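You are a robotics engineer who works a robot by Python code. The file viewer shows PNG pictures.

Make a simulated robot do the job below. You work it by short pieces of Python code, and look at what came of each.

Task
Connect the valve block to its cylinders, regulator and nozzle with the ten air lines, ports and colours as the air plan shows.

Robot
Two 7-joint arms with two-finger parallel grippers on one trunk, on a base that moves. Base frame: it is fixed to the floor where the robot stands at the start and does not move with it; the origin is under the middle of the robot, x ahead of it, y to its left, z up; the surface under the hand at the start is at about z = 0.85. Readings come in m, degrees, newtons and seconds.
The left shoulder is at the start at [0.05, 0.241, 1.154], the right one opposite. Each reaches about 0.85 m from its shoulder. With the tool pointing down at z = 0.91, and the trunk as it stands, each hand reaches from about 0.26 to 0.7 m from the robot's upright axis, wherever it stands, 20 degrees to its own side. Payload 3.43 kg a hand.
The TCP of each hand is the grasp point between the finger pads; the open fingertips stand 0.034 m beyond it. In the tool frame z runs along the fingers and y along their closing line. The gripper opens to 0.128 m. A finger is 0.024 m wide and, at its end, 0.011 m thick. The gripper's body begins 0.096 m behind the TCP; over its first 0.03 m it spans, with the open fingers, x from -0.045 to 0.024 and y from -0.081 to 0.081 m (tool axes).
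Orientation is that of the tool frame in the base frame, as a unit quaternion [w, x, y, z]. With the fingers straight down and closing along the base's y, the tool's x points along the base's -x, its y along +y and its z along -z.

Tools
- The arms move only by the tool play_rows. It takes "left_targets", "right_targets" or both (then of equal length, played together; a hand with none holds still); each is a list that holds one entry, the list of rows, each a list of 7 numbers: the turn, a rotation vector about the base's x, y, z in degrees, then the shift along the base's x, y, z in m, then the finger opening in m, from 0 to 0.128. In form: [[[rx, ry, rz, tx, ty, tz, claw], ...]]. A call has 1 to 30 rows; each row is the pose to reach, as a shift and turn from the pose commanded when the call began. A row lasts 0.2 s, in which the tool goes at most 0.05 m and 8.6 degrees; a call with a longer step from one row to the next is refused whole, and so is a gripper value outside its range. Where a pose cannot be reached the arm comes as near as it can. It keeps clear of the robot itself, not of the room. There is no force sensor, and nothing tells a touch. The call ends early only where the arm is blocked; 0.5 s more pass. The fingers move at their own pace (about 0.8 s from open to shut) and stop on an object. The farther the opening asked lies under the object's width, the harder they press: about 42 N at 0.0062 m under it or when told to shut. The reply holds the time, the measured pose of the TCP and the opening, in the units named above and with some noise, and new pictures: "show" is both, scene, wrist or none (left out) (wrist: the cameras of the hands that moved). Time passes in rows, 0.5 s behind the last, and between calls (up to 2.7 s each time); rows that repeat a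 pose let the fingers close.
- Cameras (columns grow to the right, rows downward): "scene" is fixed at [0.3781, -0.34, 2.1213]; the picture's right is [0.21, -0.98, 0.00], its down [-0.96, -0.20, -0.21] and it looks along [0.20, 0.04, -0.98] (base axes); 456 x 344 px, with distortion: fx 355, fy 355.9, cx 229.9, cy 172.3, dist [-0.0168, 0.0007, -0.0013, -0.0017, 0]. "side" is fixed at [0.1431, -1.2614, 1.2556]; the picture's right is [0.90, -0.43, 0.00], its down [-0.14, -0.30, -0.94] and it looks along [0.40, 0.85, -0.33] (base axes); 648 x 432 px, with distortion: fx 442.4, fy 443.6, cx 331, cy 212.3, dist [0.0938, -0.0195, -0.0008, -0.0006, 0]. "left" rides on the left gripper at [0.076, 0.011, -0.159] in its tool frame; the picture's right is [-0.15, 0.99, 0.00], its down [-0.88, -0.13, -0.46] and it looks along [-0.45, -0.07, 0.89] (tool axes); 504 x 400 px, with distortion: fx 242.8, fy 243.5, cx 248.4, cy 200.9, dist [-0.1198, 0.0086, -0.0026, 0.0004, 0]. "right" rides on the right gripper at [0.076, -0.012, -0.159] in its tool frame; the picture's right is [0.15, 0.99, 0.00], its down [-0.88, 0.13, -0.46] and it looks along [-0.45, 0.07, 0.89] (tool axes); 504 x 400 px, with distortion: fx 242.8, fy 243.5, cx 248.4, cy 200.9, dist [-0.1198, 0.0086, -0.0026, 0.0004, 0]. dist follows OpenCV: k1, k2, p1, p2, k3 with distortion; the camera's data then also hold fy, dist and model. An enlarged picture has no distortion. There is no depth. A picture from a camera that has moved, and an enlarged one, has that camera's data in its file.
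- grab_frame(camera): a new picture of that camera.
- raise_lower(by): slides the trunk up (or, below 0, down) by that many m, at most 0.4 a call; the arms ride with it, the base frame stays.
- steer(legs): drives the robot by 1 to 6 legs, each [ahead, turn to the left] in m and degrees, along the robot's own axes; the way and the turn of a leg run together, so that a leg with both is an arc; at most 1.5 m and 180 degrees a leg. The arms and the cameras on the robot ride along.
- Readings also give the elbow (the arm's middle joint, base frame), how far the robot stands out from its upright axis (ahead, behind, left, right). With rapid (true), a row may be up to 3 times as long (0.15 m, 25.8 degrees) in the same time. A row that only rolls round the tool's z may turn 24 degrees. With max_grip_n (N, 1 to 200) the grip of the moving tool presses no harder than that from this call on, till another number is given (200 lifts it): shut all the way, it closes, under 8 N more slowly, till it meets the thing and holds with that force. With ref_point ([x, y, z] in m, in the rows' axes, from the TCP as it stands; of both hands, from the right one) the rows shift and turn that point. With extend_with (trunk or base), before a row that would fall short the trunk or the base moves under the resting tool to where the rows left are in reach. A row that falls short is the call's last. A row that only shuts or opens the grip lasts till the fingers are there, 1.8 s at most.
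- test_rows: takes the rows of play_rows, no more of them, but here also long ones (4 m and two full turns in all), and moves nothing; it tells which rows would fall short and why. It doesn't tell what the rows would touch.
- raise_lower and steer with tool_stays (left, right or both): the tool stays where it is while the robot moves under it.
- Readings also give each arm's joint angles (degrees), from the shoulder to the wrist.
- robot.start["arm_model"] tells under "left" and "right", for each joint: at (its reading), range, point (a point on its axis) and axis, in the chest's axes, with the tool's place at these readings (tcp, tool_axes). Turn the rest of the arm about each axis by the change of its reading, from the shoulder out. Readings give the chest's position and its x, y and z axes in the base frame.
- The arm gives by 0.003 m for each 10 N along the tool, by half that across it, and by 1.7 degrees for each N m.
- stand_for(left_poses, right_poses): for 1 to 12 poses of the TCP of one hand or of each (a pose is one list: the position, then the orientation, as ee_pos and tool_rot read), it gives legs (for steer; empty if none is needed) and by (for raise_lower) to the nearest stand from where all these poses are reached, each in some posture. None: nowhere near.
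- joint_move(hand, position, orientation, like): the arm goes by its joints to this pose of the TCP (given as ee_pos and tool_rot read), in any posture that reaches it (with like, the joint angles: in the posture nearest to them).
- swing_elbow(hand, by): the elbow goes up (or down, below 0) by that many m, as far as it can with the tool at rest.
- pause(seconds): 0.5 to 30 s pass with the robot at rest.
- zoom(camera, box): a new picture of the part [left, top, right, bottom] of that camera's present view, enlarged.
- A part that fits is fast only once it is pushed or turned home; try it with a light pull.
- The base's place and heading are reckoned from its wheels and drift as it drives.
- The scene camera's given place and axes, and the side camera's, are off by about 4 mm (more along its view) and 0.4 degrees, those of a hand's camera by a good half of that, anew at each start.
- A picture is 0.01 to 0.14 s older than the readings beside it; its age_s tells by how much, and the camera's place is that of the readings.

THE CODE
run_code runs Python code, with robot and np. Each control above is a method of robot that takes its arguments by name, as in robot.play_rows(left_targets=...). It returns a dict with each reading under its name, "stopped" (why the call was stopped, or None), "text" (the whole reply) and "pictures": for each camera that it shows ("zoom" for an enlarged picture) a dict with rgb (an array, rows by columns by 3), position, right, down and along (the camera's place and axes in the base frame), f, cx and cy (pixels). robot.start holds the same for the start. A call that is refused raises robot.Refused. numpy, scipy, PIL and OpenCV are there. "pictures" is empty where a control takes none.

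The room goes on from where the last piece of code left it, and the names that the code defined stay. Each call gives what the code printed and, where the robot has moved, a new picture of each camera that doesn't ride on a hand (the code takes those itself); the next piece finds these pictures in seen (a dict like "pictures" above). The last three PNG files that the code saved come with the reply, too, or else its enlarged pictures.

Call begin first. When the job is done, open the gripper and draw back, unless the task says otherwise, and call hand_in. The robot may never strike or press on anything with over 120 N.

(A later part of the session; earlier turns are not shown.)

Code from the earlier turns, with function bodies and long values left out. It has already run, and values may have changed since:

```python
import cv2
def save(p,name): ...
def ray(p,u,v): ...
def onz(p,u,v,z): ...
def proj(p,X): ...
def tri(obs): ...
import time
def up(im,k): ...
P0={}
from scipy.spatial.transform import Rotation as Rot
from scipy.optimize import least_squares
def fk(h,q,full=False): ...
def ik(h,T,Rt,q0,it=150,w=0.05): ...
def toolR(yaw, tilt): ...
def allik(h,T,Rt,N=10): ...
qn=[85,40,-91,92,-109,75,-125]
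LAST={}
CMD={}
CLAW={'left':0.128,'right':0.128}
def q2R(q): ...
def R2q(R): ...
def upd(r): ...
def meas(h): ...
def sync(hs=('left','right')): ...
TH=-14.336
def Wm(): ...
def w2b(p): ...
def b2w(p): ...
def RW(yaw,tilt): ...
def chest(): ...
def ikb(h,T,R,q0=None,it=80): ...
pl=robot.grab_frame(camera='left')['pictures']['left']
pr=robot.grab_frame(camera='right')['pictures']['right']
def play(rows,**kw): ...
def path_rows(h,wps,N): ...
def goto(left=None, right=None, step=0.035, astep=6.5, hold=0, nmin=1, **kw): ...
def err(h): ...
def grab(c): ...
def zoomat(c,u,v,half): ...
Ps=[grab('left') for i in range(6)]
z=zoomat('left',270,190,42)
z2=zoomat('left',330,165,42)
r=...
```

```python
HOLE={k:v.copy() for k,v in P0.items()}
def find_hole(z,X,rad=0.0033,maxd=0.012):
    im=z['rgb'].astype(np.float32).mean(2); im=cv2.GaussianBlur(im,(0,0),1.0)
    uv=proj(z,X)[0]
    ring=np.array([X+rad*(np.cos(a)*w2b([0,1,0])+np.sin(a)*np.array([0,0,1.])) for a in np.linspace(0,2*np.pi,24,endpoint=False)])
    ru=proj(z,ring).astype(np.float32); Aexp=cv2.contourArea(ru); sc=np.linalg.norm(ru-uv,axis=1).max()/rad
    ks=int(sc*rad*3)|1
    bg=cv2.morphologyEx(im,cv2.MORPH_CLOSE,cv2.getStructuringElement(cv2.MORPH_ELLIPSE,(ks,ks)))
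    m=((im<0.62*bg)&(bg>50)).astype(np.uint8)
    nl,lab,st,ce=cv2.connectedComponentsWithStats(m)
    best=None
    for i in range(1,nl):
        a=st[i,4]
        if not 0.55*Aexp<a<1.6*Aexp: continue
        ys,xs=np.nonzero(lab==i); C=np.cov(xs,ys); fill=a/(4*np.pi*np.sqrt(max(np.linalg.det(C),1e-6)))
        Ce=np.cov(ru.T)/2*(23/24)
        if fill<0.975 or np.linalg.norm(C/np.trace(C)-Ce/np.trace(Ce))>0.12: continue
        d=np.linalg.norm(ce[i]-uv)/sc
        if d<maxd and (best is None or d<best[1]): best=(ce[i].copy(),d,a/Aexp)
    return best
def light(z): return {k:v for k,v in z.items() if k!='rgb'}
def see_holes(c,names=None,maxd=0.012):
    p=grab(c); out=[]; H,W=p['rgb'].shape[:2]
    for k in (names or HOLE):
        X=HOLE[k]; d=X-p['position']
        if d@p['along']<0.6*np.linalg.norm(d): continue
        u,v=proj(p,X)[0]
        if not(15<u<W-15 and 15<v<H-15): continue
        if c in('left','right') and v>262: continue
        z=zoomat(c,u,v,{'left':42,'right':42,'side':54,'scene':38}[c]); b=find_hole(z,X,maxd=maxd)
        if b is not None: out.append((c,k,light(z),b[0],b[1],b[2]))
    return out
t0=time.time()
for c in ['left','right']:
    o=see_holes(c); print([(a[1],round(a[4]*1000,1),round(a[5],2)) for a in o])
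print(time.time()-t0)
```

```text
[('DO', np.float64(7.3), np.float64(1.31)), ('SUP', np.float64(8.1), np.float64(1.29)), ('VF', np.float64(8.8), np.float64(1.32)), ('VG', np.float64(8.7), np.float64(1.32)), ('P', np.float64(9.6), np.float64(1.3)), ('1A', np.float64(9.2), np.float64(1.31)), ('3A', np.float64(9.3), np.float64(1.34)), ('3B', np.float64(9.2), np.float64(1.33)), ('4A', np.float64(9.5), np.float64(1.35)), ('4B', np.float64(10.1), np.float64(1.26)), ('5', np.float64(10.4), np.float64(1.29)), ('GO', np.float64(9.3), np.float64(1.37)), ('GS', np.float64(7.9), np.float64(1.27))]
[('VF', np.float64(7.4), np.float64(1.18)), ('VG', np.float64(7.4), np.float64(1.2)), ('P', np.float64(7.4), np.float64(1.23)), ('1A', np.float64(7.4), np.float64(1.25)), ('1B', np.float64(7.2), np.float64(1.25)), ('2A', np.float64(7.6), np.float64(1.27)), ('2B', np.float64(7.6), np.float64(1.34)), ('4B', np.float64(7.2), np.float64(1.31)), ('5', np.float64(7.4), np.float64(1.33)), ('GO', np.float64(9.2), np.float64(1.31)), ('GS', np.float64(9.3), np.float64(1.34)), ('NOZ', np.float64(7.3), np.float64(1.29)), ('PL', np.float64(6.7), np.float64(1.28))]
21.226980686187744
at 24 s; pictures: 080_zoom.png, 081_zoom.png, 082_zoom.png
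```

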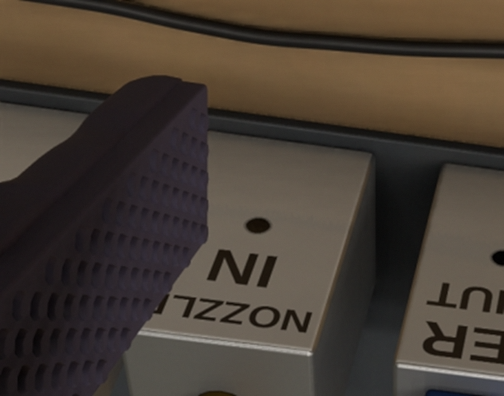

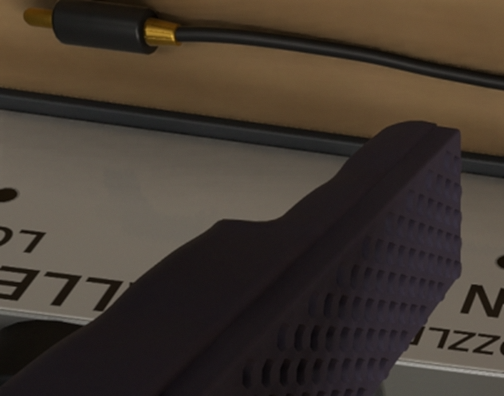

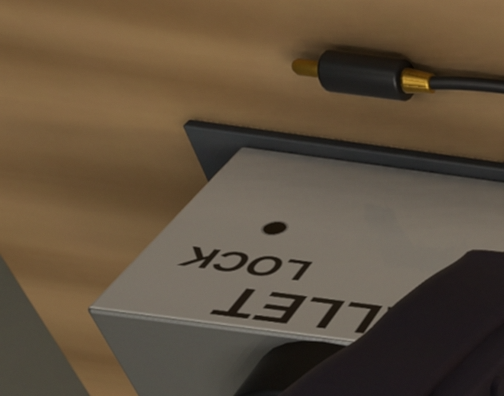

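```python
OBS=[]
def collect(c,names=None,maxd=0.012):
    o=see_holes(c,names,maxd)
    for a in o: OBS.append((a[0],a[1],a[2],a[3],LAST['time']))
    return o
find_hole.__defaults__=(0.0037,0.012)
collect('left');collect('right')
D=[]
for k in HOLE:
    o=[(a[2],*a[3]) for a in OBS if a[1]==k]
    if len(o)>1:
        X,e=tri(o); D.append(X-P0[k]); print(k,b2w(X),b2w(X-P0[k]),np.round(e,4))
dm=np.mean(D,0)
for k in HOLE: HOLE[k]=P0[k]+dm
def RWr(yaw,tilt,roll): return Rot.from_rotvec(w2b([1,0,0])*roll,degrees=True).as_matrix()@RW(yaw,tilt)
poses=[((0.70,0.03,0.96),(0,18,0),(0.70,-0.45,0.96),(0,18,0)),
       ((0.68,0.03,0.98),(25,25,0),(0.68,-0.45,0.98),(-25,25,0)),
       ((0.68,0.00,0.98),(-25,25,0),(0.68,-0.45,0.98),(25,25,0)),
       ((0.70,0.00,0.97),(0,38,0),(0.70,-0.45,0.97),(0,38,0))]
for a,ar,b,br in poses:
    goto(left=(w2b(a),RWr(*ar),None),right=(w2b(b),RWr(*br),None),hold=2)
    upd(robot.pause(seconds=0.7))
    print(err('left'),err('right'),len(collect('left',maxd=0.008)),len(collect('right',maxd=0.008)))
save(np.hstack([grab('left')['rgb'][::-1,::-1],grab('right')['rgb'][::-1,::-1]]),'a.png')
```

```text
VF [0.8147 0.0584 0.8969] [0.0097 0.0002 0.0013] [0.0008 0.0008]
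VG [0.8148 0.0102 0.897 ] [0.0101 0.0008 0.0005] [0.0008 0.0008]
P [ 0.8153 -0.0671  0.8969] [0.0104 0.0015 0.0011] [0.0008 0.0008]
1A [ 0.8154 -0.0993  0.897 ] [0.0106 0.0011 0.0002] [0.0007 0.0007]
4B [ 0.8165 -0.3248  0.8965] [ 0.012   0.0009 -0.002 ] [0.0006 0.0006]
5 [ 0.8168 -0.3572  0.8965] [ 0.0124  0.0008 -0.0021] [0.0005 0.0005]
GO [ 0.8176 -0.4352  0.896 ] [ 0.0132 -0.0035 -0.0015] [0.0006 0.0006]
GS [ 0.8178 -0.4837  0.896 ] [ 0.0124 -0.0057 -0.0013] [0.0005 0.0005]
(array([ 0.4132,  0.6833, -0.5   ]), array([-0.1987, -0.2284,  0.3423])) (array([-2.3907,  1.3631, -0.9   ]), array([-0.0257,  0.0215, -0.2059])) 10 11
(array([-0.2268,  0.6723, -0.6   ]), array([ 0.2277, -0.3624,  0.0557])) (array([-0.8884, -0.1646,  0.6   ]), array([ 0.0442, -0.1211,  0.2222])) 9 9
(array([ 0.1266,  0.2112, -0.9   ]), array([-0.0671, -0.1107,  0.1989])) (array([-1.1812,  0.1734,  1.1   ]), array([ 0.062 , -0.1576, -0.0861])) 10 11
(array([-0.6619, -0.2461, -1.7   ]), array([ 0.0076, -0.1105,  0.2389])) (array([-3.2088,  0.1219, -0.4   ]), array([-0.0765, -0.0119,  0.0897])) 12 12
at 34 s; pictures: scene, side, a.png
```

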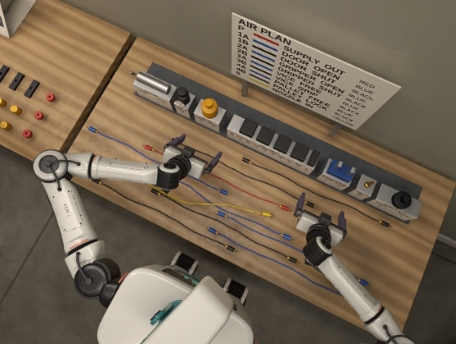

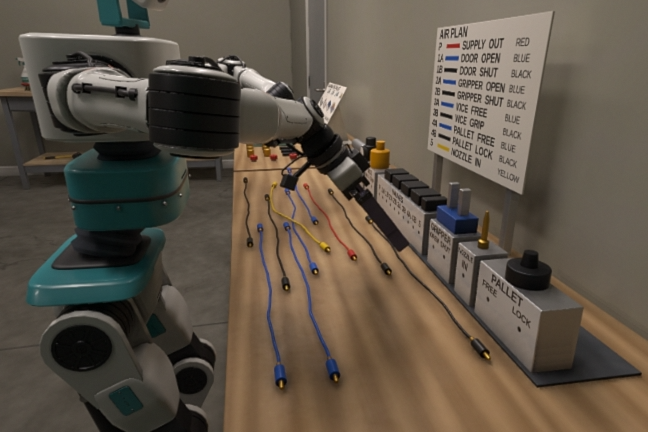

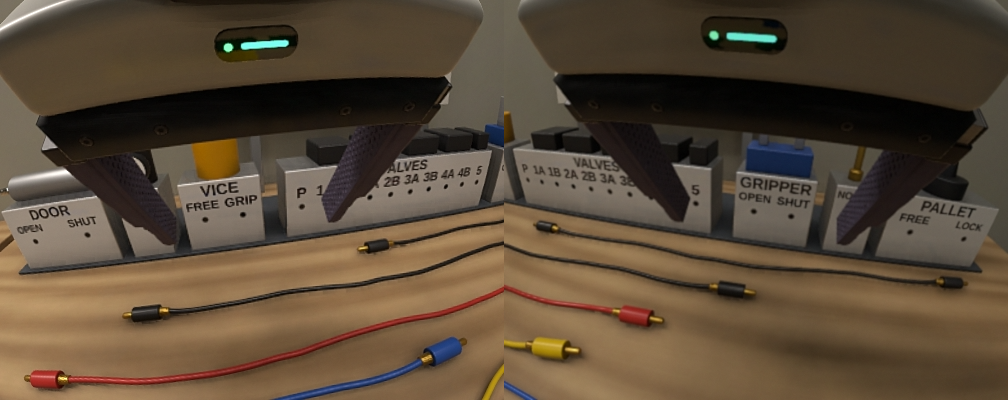

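```python
poses=[((0.68,0.03,0.99),(0,25,-18),(0.68,-0.45,0.99),(0,25,18)),
       ((0.68,-0.04,0.99),(0,25,15),(0.68,-0.40,0.99),(0,25,-15)),
       ((0.72,0.03,0.99),(45,15,0),(0.72,-0.45,0.99),(-45,15,0)),
       ((0.74,0.0,0.97),(0,8,0),(0.74,-0.42,0.97),(0,8,0)),
       ((0.62,0.0,0.96),(0,30,0),(0.62,-0.42,0.96),(0,30,0))]
for a,ar,b,br in poses:
    goto(left=(w2b(a),RWr(*ar),None),right=(w2b(b),RWr(*br),None),hold=2)
    upd(robot.pause(seconds=0.7))
    print(err('left'),err('right'),len(collect('left',maxd=0.008)),len(collect('right',maxd=0.008)))
CAL={c:np.zeros(6) for c in ['left','right','side','scene']}
def corr(p,x):
    # x: translation (m) and rotation (rad) in the camera's own axes
    M=np.array([p['right'],p['down'],p['along']],float).T
    U,_,Vt=np.linalg.svd(M); M=U@Vt
    M2=M@Rot.from_rotvec(x[3:]).as_matrix()
    q=dict(p); q['position']=np.array(p['position'])+M@x[:3]; q['right'],q['down'],q['along']=M2.T
    return q
names=list(HOLE)
def resid(x):
    r=[]
    cal={'left':x[:6],'right':x[6:12]}; H=x[12:].reshape(-1,3)
    for c,k,z,uv,tm in OBS:
        q=corr(z,cal[c]); X=H[names.index(k)]; d=X-q['position']; dep=d@q['along']
        r+= [(d@q['right']-(uv[0]-q['cx'])/q['f']*dep)*1000,(d@q['down']-(uv[1]-q['cy'])/q['f']*dep)*1000]
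    return np.r_[r,x[:3]/0.003*0.3,x[6:9]/0.003*0.3,x[3:6]/0.005*0.3,x[9:12]/0.005*0.3]
x0=np.r_[np.zeros(12),np.array([HOLE[k] for k in names]).ravel()]
s=least_squares(resid,x0,loss='soft_l1',f_scale=0.5,x_scale=1e-3)
print(s.x[:3]*1000,np.degrees(s.x[3:6]),s.x[6:9]*1000,np.degrees(s.x[9:12]))
rr=resid(s.x)[:2*len(OBS)].reshape(-1,2); print('rms',rr.std(0),np.abs(rr).max())
for k,X in zip(names,s.x[12:].reshape(-1,3)): print(k,b2w(X),sum(a[1]==k for a in OBS))
for c in ['left','right']:
    for tm in sorted(set(a[4] for a in OBS)):
        i=[j for j,a in enumerate(OBS) if a[0]==c and a[4]==tm]
        print(c,tm,rr[i].mean(0).round(2),rr[i].std(0).round(2))
save(np.zeros((8,8,3),np.uint8),'a.png')
```

```text
(array([-1.2947,  0.8122, -1.1   ]), array([-0.1414, -0.078 ,  0.3026])) (array([-3.0016,  0.4307, -1.    ]), array([-0.0318, -0.3103, -0.1908])) 14 14
(array([-2.0702,  1.151 , -1.4   ]), array([-0.2874, -0.0794,  0.3914])) (array([-3.2088, -0.6988,  0.3   ]), array([ 0.241 , -0.0598,  0.1511])) 7 7
(array([-2.1688, -0.026 , -0.2   ]), array([ 0.1704, -0.1827, -0.013 ])) (array([-3.8757, -0.4076, -0.5   ]), array([ 0.1499, -0.1018,  0.1277])) 8 9
(array([-0.7921,  0.4476, -0.9   ]), array([-0.1493, -0.223 ,  0.389 ])) (array([-2.9087, -0.1745, -0.2   ]), array([-0.0184, -0.0913, -0.0578])) 11 10
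(array([-1.4758, -0.2566, -0.7   ]), array([-0.1338, -0.1624,  0.2562])) (array([-1.842 , -1.6699,  0.    ]), array([ 0.233 , -0.1162, -0.2341])) 12 12
[-3.3873  0.4897  0.3483] [0.1942 0.0515 0.0796] [ 1.5595 -2.1148  3.9398] [-0.1097  0.1079  0.1574]
rms [0.5762 0.6517] 1.8506729315838633
DO [0.8117 0.2911 0.8991] 7
DS [0.8109 0.2104 0.8996] 6
SUP [0.8118 0.1314 0.8991] 7
VF [0.8126 0.0554 0.8983] 12
VG [0.8127 0.0076 0.8982] 13
P [ 0.8128 -0.0693  0.8982] 16
1A [ 0.8129 -0.1011  0.8981] 14
1B [ 0.8128 -0.1331  0.8982] 10
2A [ 0.8128 -0.165   0.8983] 10
2B [ 0.8126 -0.1969  0.8983] 13
3A [ 0.8127 -0.2287  0.8982] 11
3B [ 0.8127 -0.2607  0.898 ] 11
4A [ 0.8127 -0.2926  0.898 ] 11
4B [ 0.8128 -0.3245  0.8981] 15
5 [ 0.8128 -0.3565  0.8981] 13
GO [ 0.8131 -0.4331  0.8978] 13
GS [ 0.8132 -0.4809  0.8978] 13
NOZ [ 0.8132 -0.5565  0.8977] 7
PF [ 0.8138 -0.6373  0.8972] 6
PL [ 0.8136 -0.7159  0.8981] 6
left 24.0 [-0.25 -0.31] [0.23 0.21]
left 26.6 [ 0.25 -0.18] [0.13 0.13]
left 28.6 [ 0.76 -0.45] [0.56 0.16]
left 31.5 [-0.37  0.91] [0.47 0.52]
left 34.4 [ 1.03 -0.08] [0.4 0.2]
left 36.4 [-0.05 -0.05] [0.15 0.35]
left 38.8 [ 0.16 -1.59] [0.1  0.08]
left 41.7 [-1.03  0.29] [0.29 0.47]
left 44.5 [-0.44  0.47] [0.31 0.18]
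left 47.3 [0.04 0.49] [0.23 0.3 ]
right 24.0 [0.17 0.  ] [0.18 0.19]
right 26.6 [ 0.24 -1.19] [0.24 0.14]
right 28.6 [-0.64  1.31] [0.3  0.07]
right 31.5 [ 0.16 -0.1 ] [0.38 0.13]
right 34.4 [-0.02  0.07] [0.26 0.17]
right 36.4 [-0.94 -0.74] [0.36 0.12]
right 38.8 [ 0.59 -0.12] [0.13 0.2 ]
right 41.7 [0.   0.12] [0.29 0.29]
right 44.5 [0.39 0.55] [0.25 0.08]
right 47.3 [-0.06  0.33] [0.14 0.21]
at 47 s; pictures: scene, side, a.png
```

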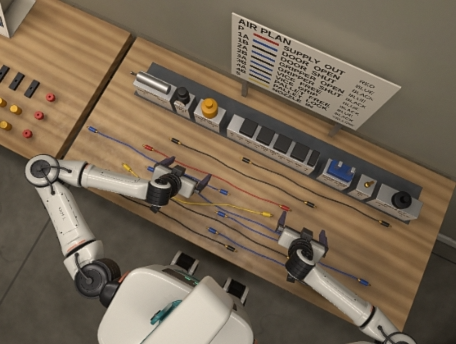

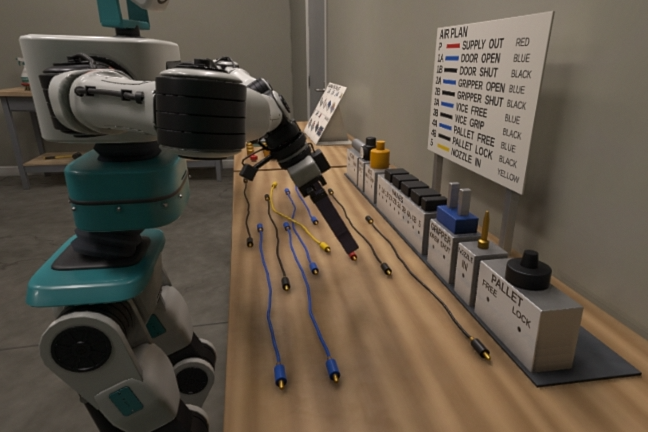

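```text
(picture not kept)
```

```python
CAL['left']=s.x[:6].copy();CAL['right']=s.x[6:12].copy()
for k,X in zip(names,s.x[12:].reshape(-1,3)): HOLE[k]=X.copy()
def G(c): 
    p=corr(grab(c),CAL[c]); p['cam']=c; return p
def Zc(c,X,half=None,p=None):
    p=p or G(c); u,v=proj(p,X)[0]
    z=corr(zoomat(c,u,v,half or {'left':42,'right':42,'side':54,'scene':38}[c]),CAL[c]); z['cam']=c; return z
def flip(p): return np.ascontiguousarray(p['rgb'][::-1,::-1]) if p.get('cam') in('left','right') else p['rgb'].copy()
def montage(ims,name='a.png',cols=3):
    H=max(i.shape[0] for i in ims);W=max(i.shape[1] for i in ims)
    rows=(len(ims)+cols-1)//cols; cols=min(cols,len(ims))
    M=np.zeros((rows*H,cols*W,3),np.uint8)
    for j,i in enumerate(ims): M[(j//cols)*H:(j//cols)*H+i.shape[0],(j%cols)*W:(j%cols)*W+i.shape[1]]=i
    save(M,name)
TILT=18
def tcp_for(X,R,d=0.028): return np.array(X)-d*R[:,2]
XL=w2b([0.713,0.117,0.857]);XR=w2b([0.718,-0.431,0.857])
RL=RW(90,TILT);RR=RW(-90,TILT)
goto(left=(w2b([0.66,0.06,1.0]),RW(30,TILT),0.03),right=(w2b([0.66,-0.42,1.0]),RW(-30,TILT),0.03))
goto(left=(tcp_for(XL,RL)+[0,0,0.08],RL,0.03),right=(tcp_for(XR,RR)+[0,0,0.08],RR,0.03),hold=2)
upd(robot.pause(seconds=0.7))
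print(LAST['left_joint angles'],LAST['right_joint angles'],err('left'),err('right'))
pl=G('left');pr=G('right');zl=Zc('left',XL);zr=Zc('right',XR)
montage([flip(pl),flip(pr),flip(zl),flip(zr)],cols=2)
```

```text
[92.4, 43.8, -95.4, 86.5, -101.4, 99.0, -47.0] [91.7, 26.4, -94.2, 80.7, -98.7, 101.2, -37.0] (array([-0.5532,  0.4477,  0.3704]), array([ 0.3696, -0.0658,  0.5029])) (array([-0.4518,  1.1006,  0.2704]), array([ 0.1595, -0.2926, -0.0915]))
at 52 s; pictures: scene, side, a.png
```

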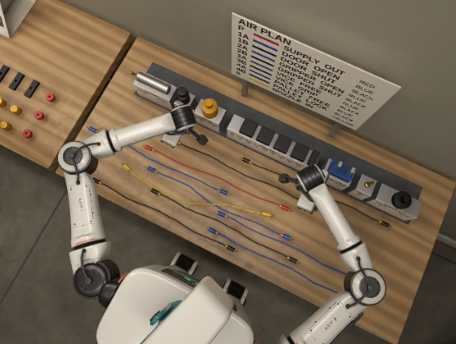

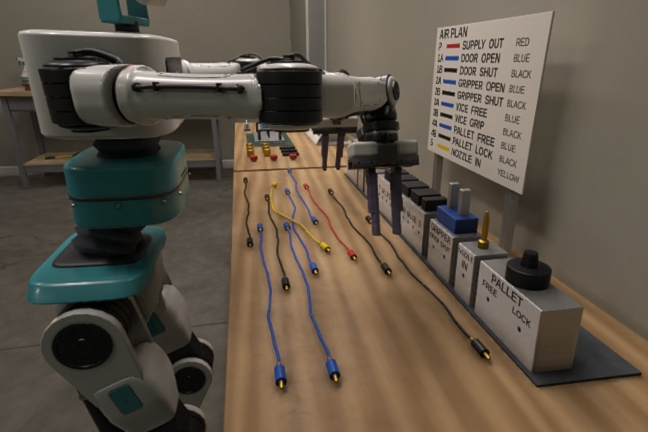

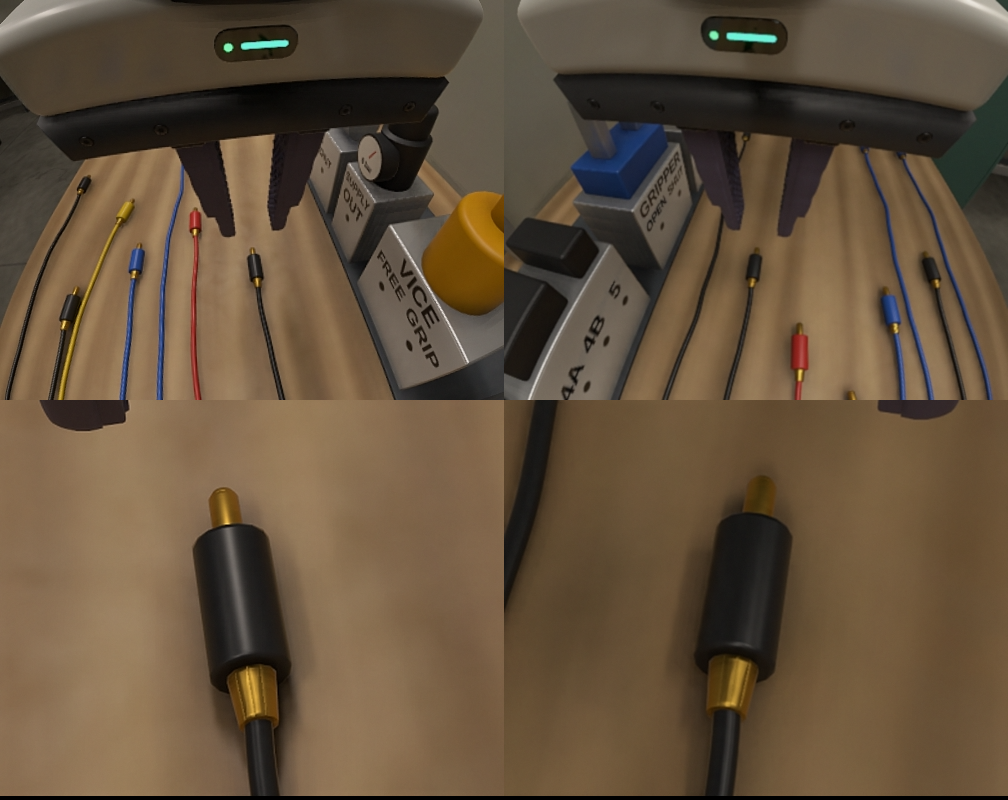

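```python
V={'left':[zl],'right':[zr]}
goto(left=(tcp_for(XL,RL)+w2b([-0.07,0.07,0.05]),RW(60,5),None),right=(tcp_for(XR,RR)+w2b([-0.07,-0.07,0.05]),RW(-60,5),None),hold=2)
upd(robot.pause(seconds=0.7))
V['left'].append(Zc('left',XL));V['right'].append(Zc('right',XR))
goto(left=(w2b([0.70,0.14,0.94]),RW(0,TILT),None),right=(w2b([0.70,-0.46,0.94]),RW(0,TILT),None),hold=2)
upd(robot.pause(seconds=0.7))
V['left'].append(Zc('left',XL));V['right'].append(Zc('right',XR))
montage([flip(z) for z in V['left']+V['right']])
```

```text
at 58 s; pictures: scene, side, a.png
```

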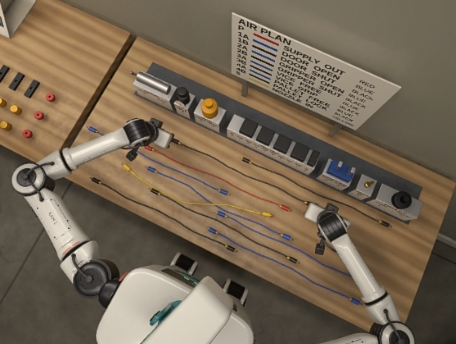

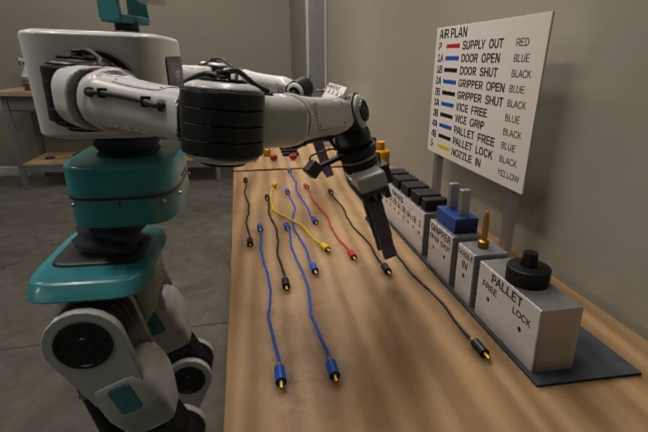

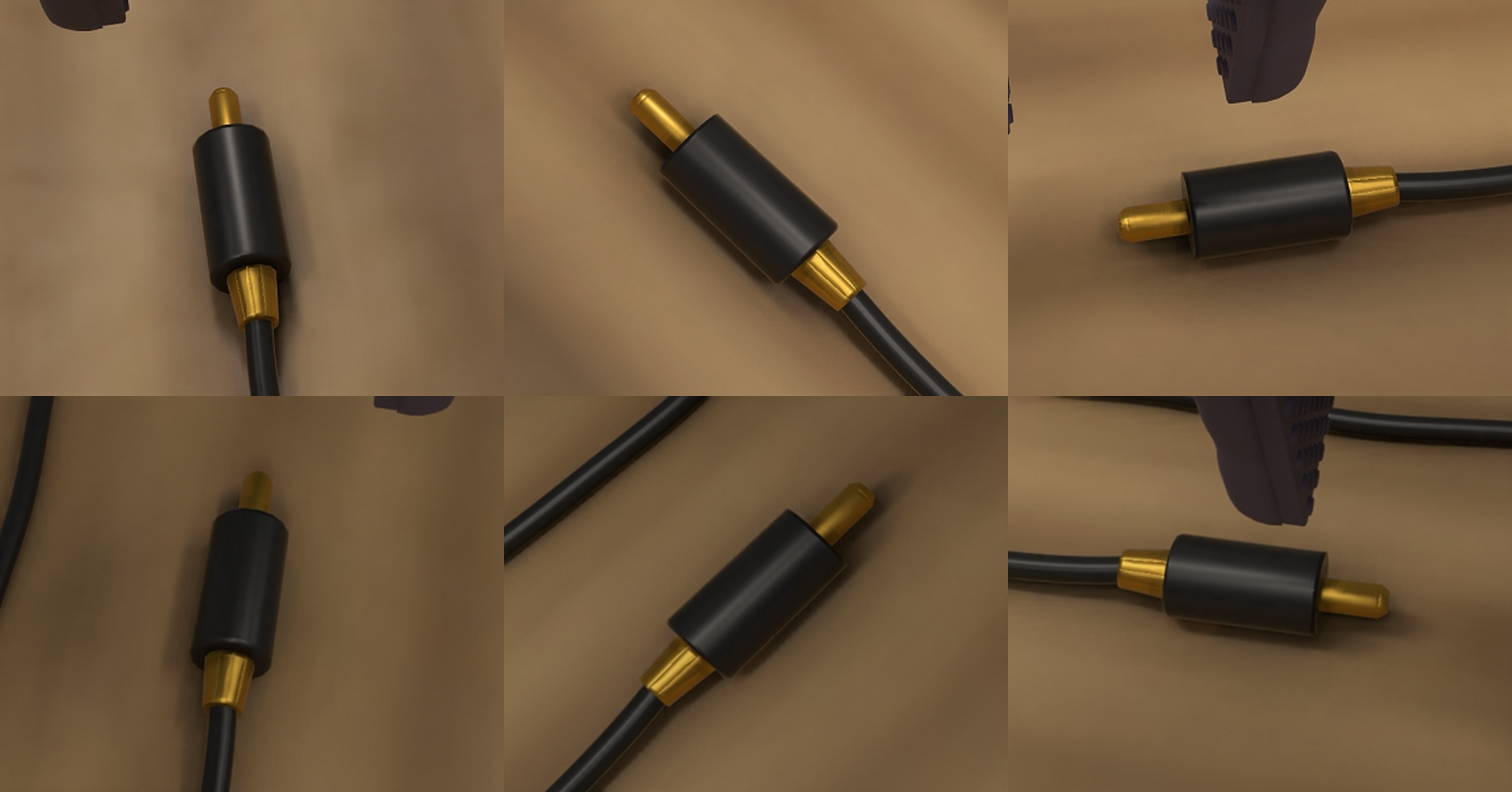

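```python
def uf(z,u,v):
    H,W=z['rgb'].shape[:2]
    return (z,W-1-u,H-1-v) if z.get('cam') in('left','right') else (z,u,v)
pts={'left':([(223,93),(134,96),(113,224)],[(261,323),(348,298),(389,186)]),'right':([(258,82),(363,94),(380,206)],[(223,312),(150,298),(112,175)])}
PG={}
for h in pts:
    a,e=tri([uf(z,*p) for z,p in zip(V[h],pts[h][0])]); b,e2=tri([uf(z,*p) for z,p in zip(V[h],pts[h][1])])
    print(h,b2w(a),np.round(e,4),b2w(b),np.round(e2,4),np.linalg.norm(a-b)); PG[h]=(a,b)
    z=V[h][2]; d=np.linalg.norm((a+b)/2-z['position']); dep=((a+b)/2-z['position'])@z['along']; print('mm/px',dep/z['f']*1000)
# model: s measured from the barrel's front face, positive to the tip
MOD=[[(0.012,0.002),(0.0105,0.003),(0.0,0.003)],[(0.0,0.0075),(-0.026,0.0075)],[(-0.026,0.0047),(-0.034,0.0034)]]
def plug_polys(p,F,a,mod=None):
    a=a/np.linalg.norm(a); e1=np.cross(a,[0,0,1.]); e1/=np.linalg.norm(e1); e2=np.cross(a,e1)
    an=np.linspace(0,2*np.pi,32,endpoint=False); ring=np.outer(np.cos(an),e1)+np.outer(np.sin(an),e2)
    out=[]
    for part in (mod or MOD):
        X=np.vstack([F+s_*a+r_*ring for s_,r_ in part]); uv=proj(p,X).astype(np.float32)
        out.append(cv2.convexHull(uv)[:,0])
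    return out
def overlay(p,plugs=(),marks=(),holes=()):
    im=p['rgb'].copy()
    for F,a in plugs:
        for poly in plug_polys(p,F,a): cv2.polylines(im,[np.round(poly*16).astype(np.int32)],True,(0,255,0),1,cv2.LINE_AA,4)
    for X in marks:
        u,v=proj(p,X)[0]
        if abs(u)<5000 and abs(v)<5000: cv2.drawMarker(im,(int(round(u)),int(round(v))),(255,0,255),cv2.MARKER_CROSS,9,1)
    for X in holes:
        ring=np.array([X+0.0037*(np.cos(a)*w2b([0,1,0])+np.sin(a)*np.array([0,0,1.])) for a in np.linspace(0,2*np.pi,24,endpoint=False)])
        cv2.polylines(im,[np.round(proj(p,ring)*16).astype(np.int32)],True,(0,255,255),1,cv2.LINE_AA,4)
    return np.ascontiguousarray(im[::-1,::-1]) if p.get('cam') in('left','right') else im
ims=[]
for h in PG:
    a,b=PG[h]; ax=(a-b)/np.linalg.norm(a-b)
    ims+=[overlay(z,[(a-0.012*ax,ax)]) for z in V[h]]
montage(ims)
```

```text
left [0.7113 0.141  0.8562] [0.0009 0.001  0.    ] [0.7119 0.0933 0.8559] [0.0005 0.001  0.0005] 0.04769484466267955
mm/px 0.17074004378918206
right [ 0.7193 -0.4542  0.8572] [0.001  0.0009 0.0005] [ 0.718  -0.4068  0.8582] [0.0015 0.0007 0.001 ] 0.047474439362174325
mm/px 0.17659662466709977
at 58 s; pictures: a.png
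```

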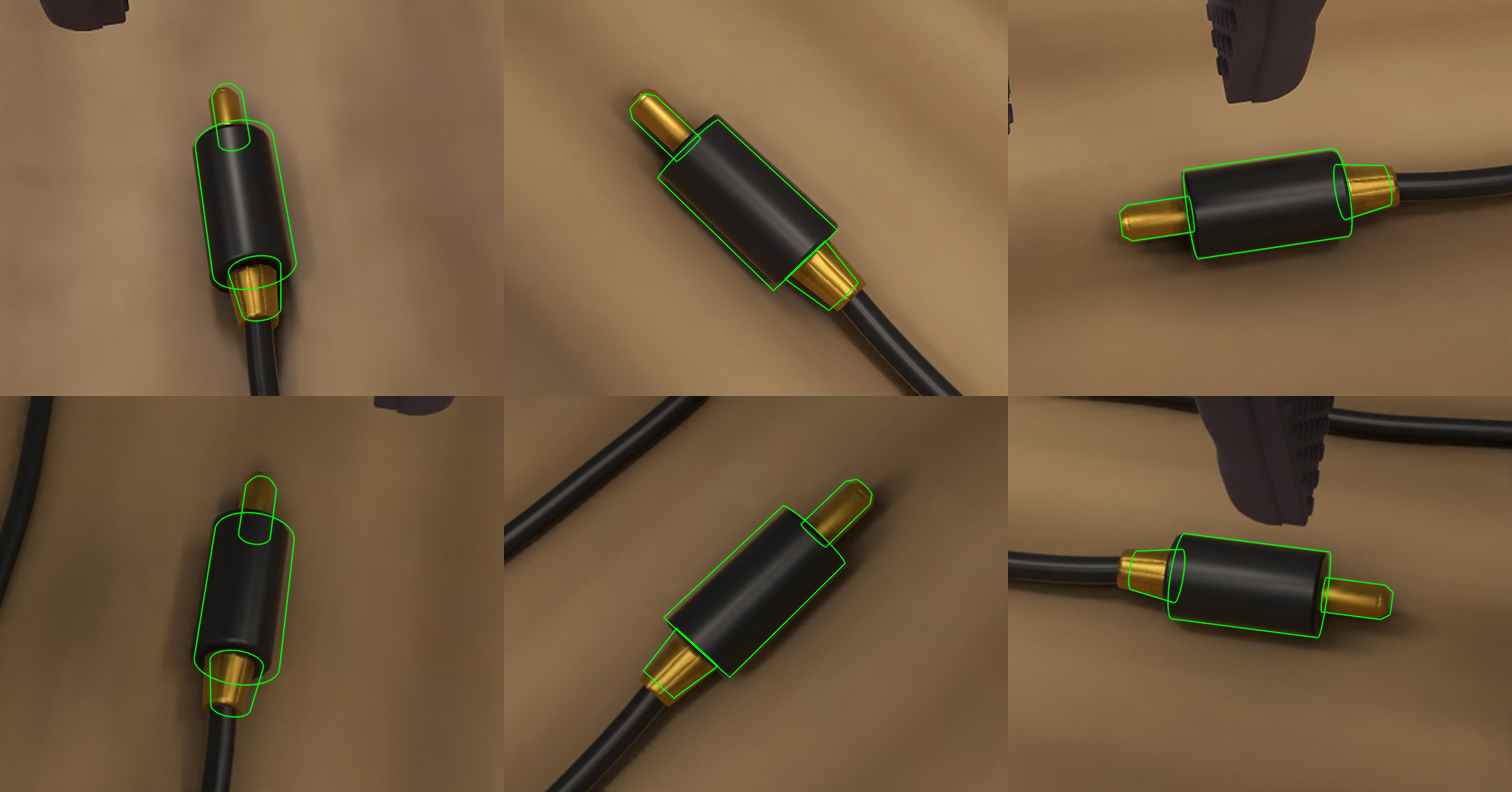

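```python
MOD=[[(0.012,0.002),(0.0105,0.003),(0.0,0.003)],[(0.0,0.0071),(-0.026,0.0071)],[(-0.026,0.0049),(-0.0352,0.0036)]]
from scipy.ndimage import map_coordinates
from scipy.optimize import minimize
def sil(p,F,a,ds=3.0,mod=None):
    polys=plug_polys(p,F,a,mod); P=[];N=[];I=[]
    eq=[]
    for poly in polys:
        e=np.roll(poly,-1,0)-poly; l=np.linalg.norm(e,axis=1)+1e-9; nn=np.c_[e[:,1],-e[:,0]]/l[:,None]
        if ((poly-poly.mean(0))*nn).sum()<0: nn=-nn
        eq.append((nn,(nn*poly).sum(1),e,l))
    for i,poly in enumerate(polys):
        nn,c,e,l=eq[i]; cum=np.r_[0,np.cumsum(l)]; s_=np.arange(0,cum[-1],ds); j=np.clip(np.searchsorted(cum,s_,'right')-1,0,len(l)-1)
        pt=poly[j]+e[j]*((s_-cum[j])/l[j])[:,None]; keep=np.ones(len(pt),bool)
        for k in range(len(polys)):
            if k!=i: keep&=((pt@eq[k][0].T-eq[k][1]).max(1)>1.5)
        P.append(pt[keep]);N.append(nn[j][keep]);I.append(np.full(keep.sum(),i))
    return np.vstack(P),np.vstack(N),np.concatenate(I)
def grads(p,sig):
    lab=cv2.cvtColor(p['rgb'],cv2.COLOR_RGB2LAB).astype(np.float32)*np.array([0.6,1.5,2.0],np.float32)
    lab=cv2.GaussianBlur(lab,(0,0),sig)
    return cv2.Sobel(lab,cv2.CV_32F,1,0)/8*sig*2.5,cv2.Sobel(lab,cv2.CV_32F,0,1)/8*sig*2.5
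def bil(A,P):
    return cv2.remap(A,P[None,:,0].astype(np.float32),P[None,:,1].astype(np.float32),cv2.INTER_LINEAR,borderMode=cv2.BORDER_CONSTANT)[0]
def escore(g,P,N,cap=25):
    d=np.linalg.norm(bil(g[0],P)*N[:,:1]+bil(g[1],P)*N[:,1:],axis=1); return d/(d+cap)
def axis(yaw,pitch=0): return w2b([np.cos(np.radians(yaw))*np.cos(np.radians(pitch)),np.sin(np.radians(yaw))*np.cos(np.radians(pitch)),np.sin(np.radians(pitch))])
ZP=0.857
def fit_table(z,Xc,yaw0,rng_=0.014,dyaw=24,zz=None):
    # Xc: guess of the barrel's middle; returns front-face centre, yaw (table frame), score
    zz=zz or ZP; Xc=np.array([Xc[0],Xc[1],zz])
    g=grads(z,3.0); best=(-1,)
    sh=np.array([[i,j,0] for i in np.arange(-rng_,rng_+1e-6,0.001) for j in np.arange(-rng_,rng_+1e-6,0.001)])
    du=proj(z,Xc+sh)-proj(z,Xc)
    for yw in np.arange(yaw0-dyaw,yaw0+dyaw+0.1,3):
        a=axis(yw); P,N,I=sil(z,Xc+0.013*a,a,ds=8)
        PP=np.round(P[None]+du[:,None]).astype(int); H,W=z['rgb'].shape[:2]
        ok=(PP[...,0]>=0)&(PP[...,0]<W)&(PP[...,1]>=0)&(PP[...,1]<H); x=np.clip(PP[...,0],0,W-1);y=np.clip(PP[...,1],0,H-1)
        d=np.linalg.norm(g[0][y,x]*N[None,:,:1]+g[1][y,x]*N[None,:,1:],axis=2); sc=(d/(d+25)*ok).mean(1); i=sc.argmax()
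        if sc[i]>best[0]: best=(sc[i],Xc+sh[i],yw)
    x=np.array([0,0,0.]); C=best[1]
    for sig in (2.5,1.2):
        g=grads(z,sig)
        def f(x):
            a=axis(best[2]+x[2]*3); P,N,I=sil(z,C+[x[0]/1000,x[1]/1000,0]+0.013*a,a); return -escore(g,P,N).mean()
        o=minimize(f,x,method='Nelder-Mead',options=dict(initial_simplex=np.vstack([x,x+np.eye(3)*0.5]),xatol=0.02,fatol=1e-4)); x=o.x
    yw=best[2]+x[2]*3; return C+[x[0]/1000,x[1]/1000,0]+0.013*axis(yw),yw,-o.fun
ims=[]
for h,X,yw in (('left',XL,90),('right',XR,-90)):
    for z in V[h]:
        F,y_,sc=fit_table(z,X,yw); print(h,b2w(F),round(y_,1),round(sc,2)); ims.append(overlay(z,[(F,axis(y_))]))
montage(ims)
ims=[]
for h in ('left','right'):
    T,R=meas(h); w=LAST[h+'_gripper_width']
    M=[T+R@np.array([x,sy*w/2,zz]) for x in(-0.012,0,0.012) for sy in(-1,1) for zz in(0.034,0.02)]
    ims.append(overlay(Zc(h,T+0.028*R[:,2]),marks=M))
T,R=meas('right');w=LAST['right_gripper_width']
M=[T+R@np.array([x,sy*w/2,zz]) for x in(-0.012,0,0.012) for sy in(-1,1) for zz in(0.034,0.02)]
ims.append(overlay(Zc('side',T+0.01*R[:,2]),marks=M))
montage(ims,'b.png')
```

```text
left [0.7106 0.1278 0.857 ] 90.8 0.47
left [0.712  0.1296 0.857 ] 91.0 0.44
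left [0.7107 0.1294 0.857 ] 90.8 0.45
right [ 0.7198 -0.4434  0.857 ] -89.4 0.39
right [ 0.7185 -0.4422  0.857 ] -89.7 0.4
right [ 0.7195 -0.4413  0.857 ] -89.5 0.42
at 58 s; pictures: a.png, b.png
```

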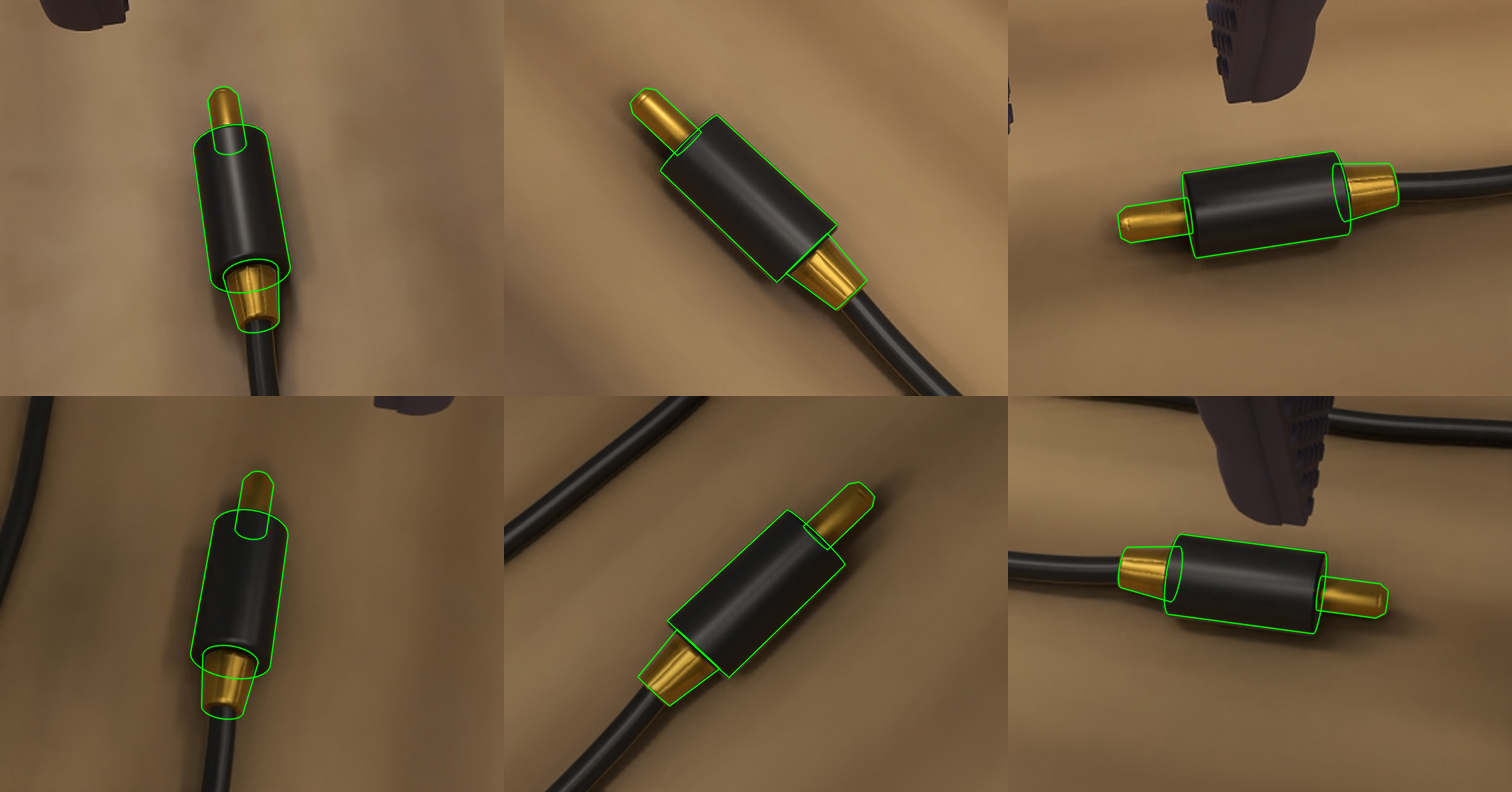

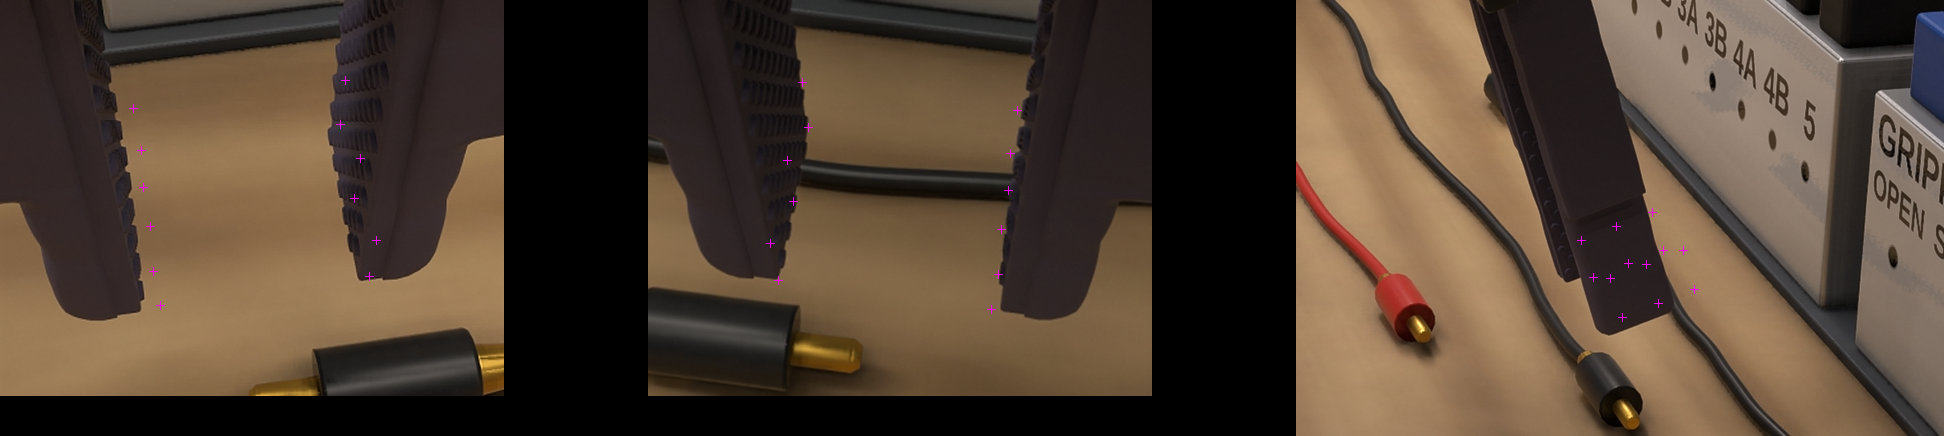

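```python
TILT=15
YOFF={'left':0.0021,'right':-0.0003}
ZT=0.850
def grasp_pose(h,F,yaw,tilt=None,clear=0.001,back=0.004):
    tilt=tilt or TILT; R=RW(yaw,tilt); a=axis(yaw); c,s_=np.cos(np.radians(tilt)),np.sin(np.radians(tilt))
    T=np.array(F)-(back+0.012*c+0.034*s_)*a-YOFF[h]*R[:,1]; T[2]=ZT+clear+0.012*s_+0.034*c
    return T,R
def settle(tg,n=2,tol=0.0004,rt=0.25):
    # tg: hand -> (T,R); closes the loop on the measured pose
    for i in range(n):
        a={}
        for h,(T,R) in tg.items():
            Tm,Rm=meas(h); dR=R@Rm.T
            if np.linalg.norm(T-Tm)>tol or np.degrees(Rot.from_matrix(dR).magnitude())>rt:
                d=T-Tm
                if np.linalg.norm(d)>0.008: print('large error',h,b2w(d)); d*=0
                a[h]=(CMD[h][0]+d,dR@CMD[h][1],None)
        if not a: break
        goto(**a,hold=1)
def errto(h,T,R):
    Tm,Rm=meas(h); return (b2w(Tm-T)*1000).round(1),b2w(Rot.from_matrix(Rm@R.T).as_rotvec(degrees=True)).round(1)
PL_={'left':(w2b([0.7106,0.1278,ZP]),90.8),'right':(w2b([0.7198,-0.4434,ZP]),-89.4)}
UP=np.array([0,0,1.])
def hover(dz,claw=0.03,hs=('left','right'),rng_=0.008,dyaw=9):
    tg={h:grasp_pose(h,*PL_[h]) for h in hs}; tg={h:(T+UP*dz,R) for h,(T,R) in tg.items()}
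    goto(**{h:(T,R,claw) for h,(T,R) in tg.items()},hold=2); settle(tg,1)
    ims=[]
    for h in hs:
        F,yw=PL_[h]; C=F-0.013*axis(yw); z=Zc(h,C); F2,y2,sc=fit_table(z,C,yw,rng_,dyaw)
        print(h,'plug',b2w(F2),round(y2,1),'score',round(sc,2),'moved',(b2w(F2-F)*1000).round(1),errto(h,*tg[h]))
        PL_[h]=(F2,y2); ims.append(overlay(z,[(F2,axis(y2))]))
    return ims
ims=hover(0.05)+hover(0.018)
montage(ims,cols=2)
```

```text
left plug [0.7114 0.1284 0.857 ] 90.8 score 0.47 moved [0.8 0.6 0. ] (array([-0.6, -0.1, -1.5]), array([-0. ,  0.3, -0.3]))
right plug [ 0.7192 -0.4419  0.857 ] -89.2 score 0.39 moved [-0.6  1.5  0. ] (array([-0. , -0.6, -0. ]), array([ 0.4, -0. ,  0.2]))
left plug [0.7101 0.1286 0.857 ] 90.7 score 0.45 moved [-1.2  0.2  0. ] (array([1.1, 0.4, 0.5]), array([ 0.1,  0.4, -0.2]))
right plug [ 0.7181 -0.4404  0.857 ] -89.4 score 0.32 moved [-1.1  1.5  0. ] (array([1.2, 0.4, 1.1]), array([-0.1, -0.2,  0.2]))
at 63 s; pictures: scene, side, a.png
```

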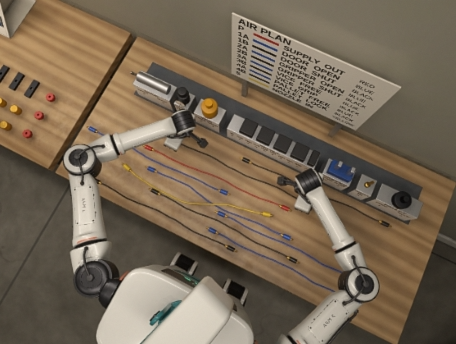

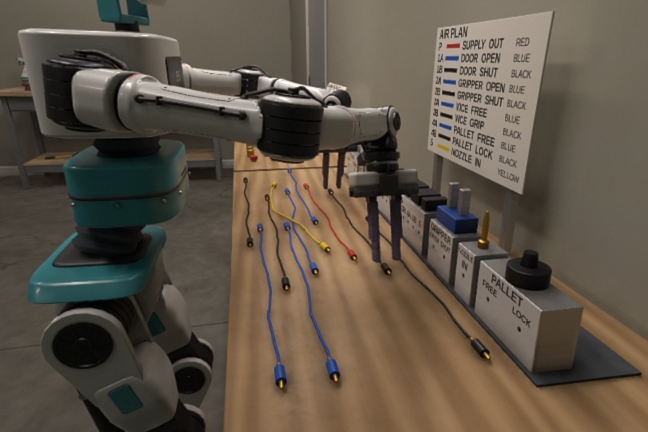

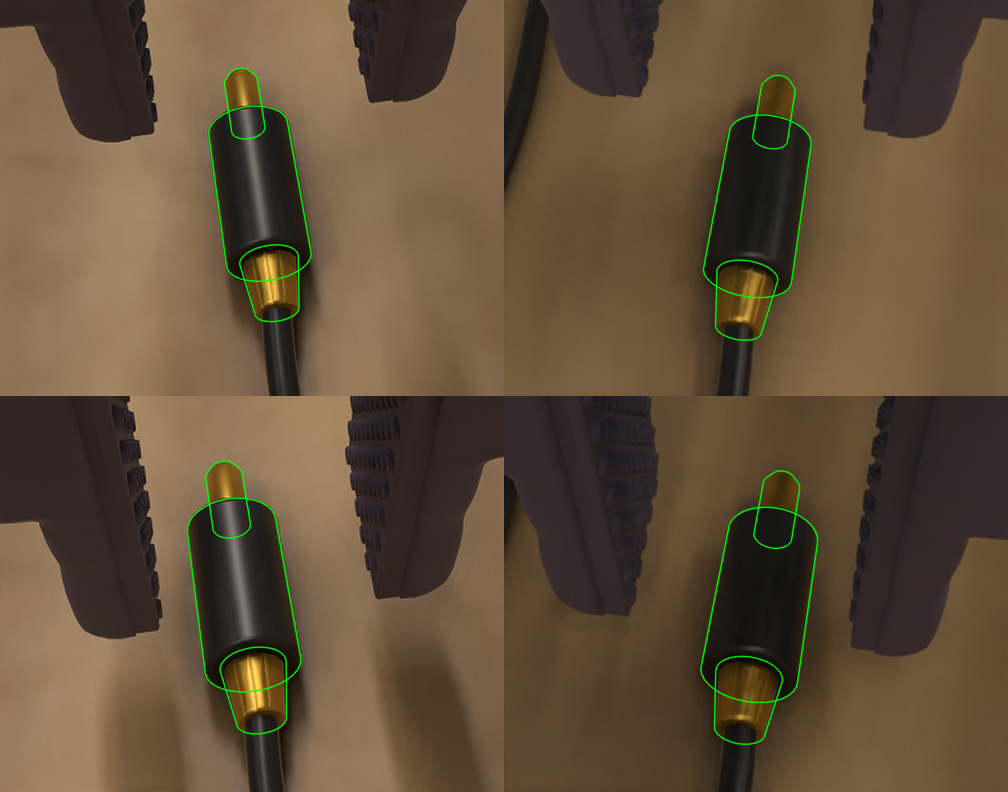

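```python
ims=hover(0.003,rng_=0.003,dyaw=3)
tg={h:grasp_pose(h,*PL_[h]) for h in PL_}
goto(**{h:(CMD[h][0]+T-meas(h)[0],None,None) for h,(T,R) in tg.items()},hold=2)
for h in tg: print(h,errto(h,*tg[h]),err(h))
print(LAST['chest position'])
ims+=[flip(Zc('side',PL_['right'][0],half=40))[20:416,70:574]]
montage(ims)
```

```text
left plug [0.7123 0.13   0.857 ] 90.7 score 0.42 moved [2.2 1.4 0. ] (array([-0.8,  0.2,  2.6]), array([ 0.2, -0.1,  0. ]))
right plug [ 0.7191 -0.4396  0.857 ] -89.3 score 0.3 moved [0.9 0.8 0. ] (array([-0.8,  0.2, -0.1]), array([ 0.2, -0.2,  0.3]))
left (array([ 0.5, -0.1, -1.4]), array([0.1, 0.1, 0.1])) (array([-0.6697, -0.3487, -0.5419]), array([0.346 , 0.0493, 0.4949]))
right (array([-1.1, -1.1,  1.2]), array([ 0.1, -0.1,  0.1])) (array([-3.1505, -0.0691,  0.7581]), array([-0.0639, -0.3411,  0.1076]))
[0.1298, -0.254, 1.1981]
at 65 s; pictures: scene, side, a.png
```

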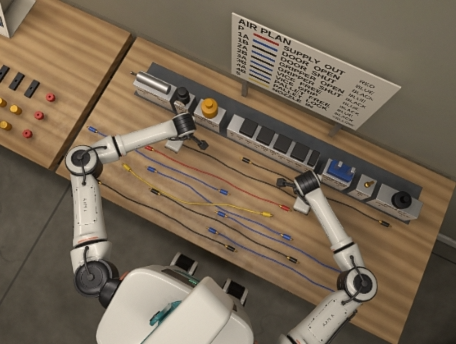

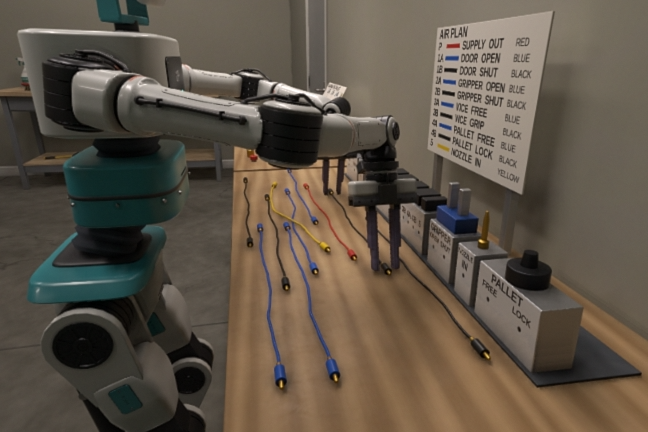

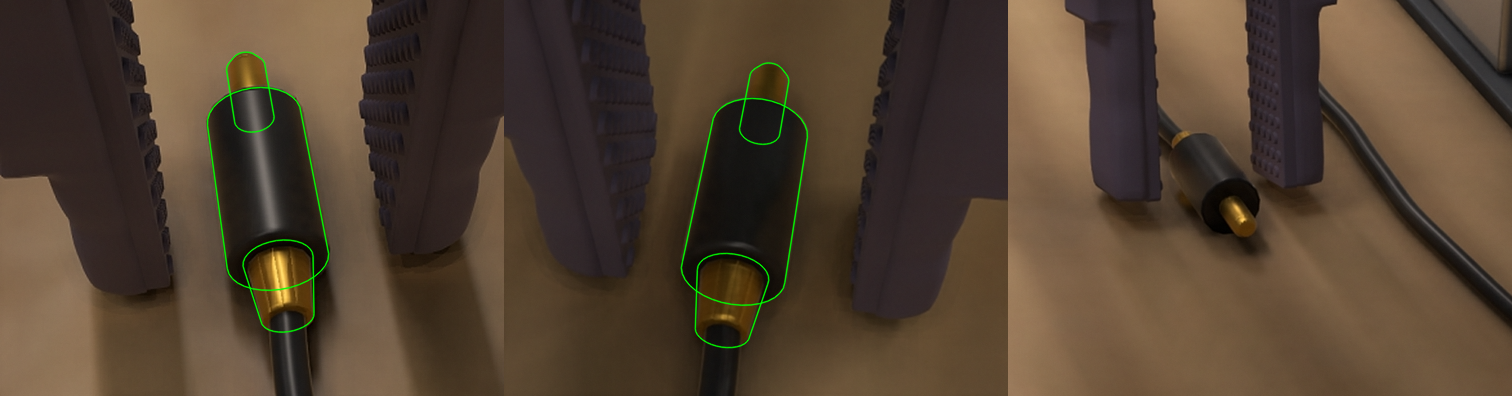

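```python
def tipz(h):
    T,R=meas(h); return (T+R@np.array([0.012,0,0.034]))[2]
for i in range(2):
    upd(robot.pause(seconds=0.5)); print([ (round(tipz(h),4),err(h)[0].round(1)) for h in tg],LAST['chest position'])
for i in range(4):
    goto(**{h:(CMD[h][0]-UP*0.001,None,None) for h in tg},hold=1)
    print([ (round(tipz(h),4),err(h)[0].round(1),err(h)[1].round(1)) for h in tg],LAST['chest position'])
ims=[flip(Zc(h,PL_[h][0]-0.013*axis(PL_[h][1]))) for h in tg]+[flip(Zc('side',PL_['right'][0],half=40))[20:416,70:574]]
montage(ims)
```

```text
[(np.float64(0.8495), array([-0.7, -0.3, -0.5])), (np.float64(0.8521), array([-3.2,  0. ,  0.7]))] [0.1299, -0.254, 1.1981]
[(np.float64(0.8495), array([-0.7, -0.3, -0.5])), (np.float64(0.8521), array([-3.2, -0.1,  0.7]))] [0.1299, -0.254, 1.1981]
[(np.float64(0.8495), array([-0.8, -0.4,  0.5]), array([ 0.4, -0.1,  0.5])), (np.float64(0.8514), array([-1.2,  0. ,  1. ]), array([-0.1, -0.3,  0.1]))] [0.1297, -0.254, 1.1981]
[(np.float64(0.8495), array([-0.8, -0.4,  1.5]), array([ 0.4, -0.1,  0.5])), (np.float64(0.8502), array([-2.5, -0.7,  0.8]), array([ 0. , -0.4,  0.1]))] [0.1296, -0.2537, 1.1973]
[(np.float64(0.8495), array([-0.8, -0.4,  2.5]), array([ 0.5, -0.1,  0.4])), (np.float64(0.8502), array([-2.2, -0.6,  1.8]), array([-0.1, -0.3,  0.1]))] [0.1293, -0.2536, 1.1974]
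[(np.float64(0.8494), array([-0.8, -0.4,  3.4]), array([ 0.5, -0.1,  0.4])), (np.float64(0.8503), array([-2.2, -0.6,  2.9]), array([ 0. , -0.4,  0.1]))] [0.1291, -0.2536, 1.1974]
at 68 s; pictures: scene, side, a.png
```

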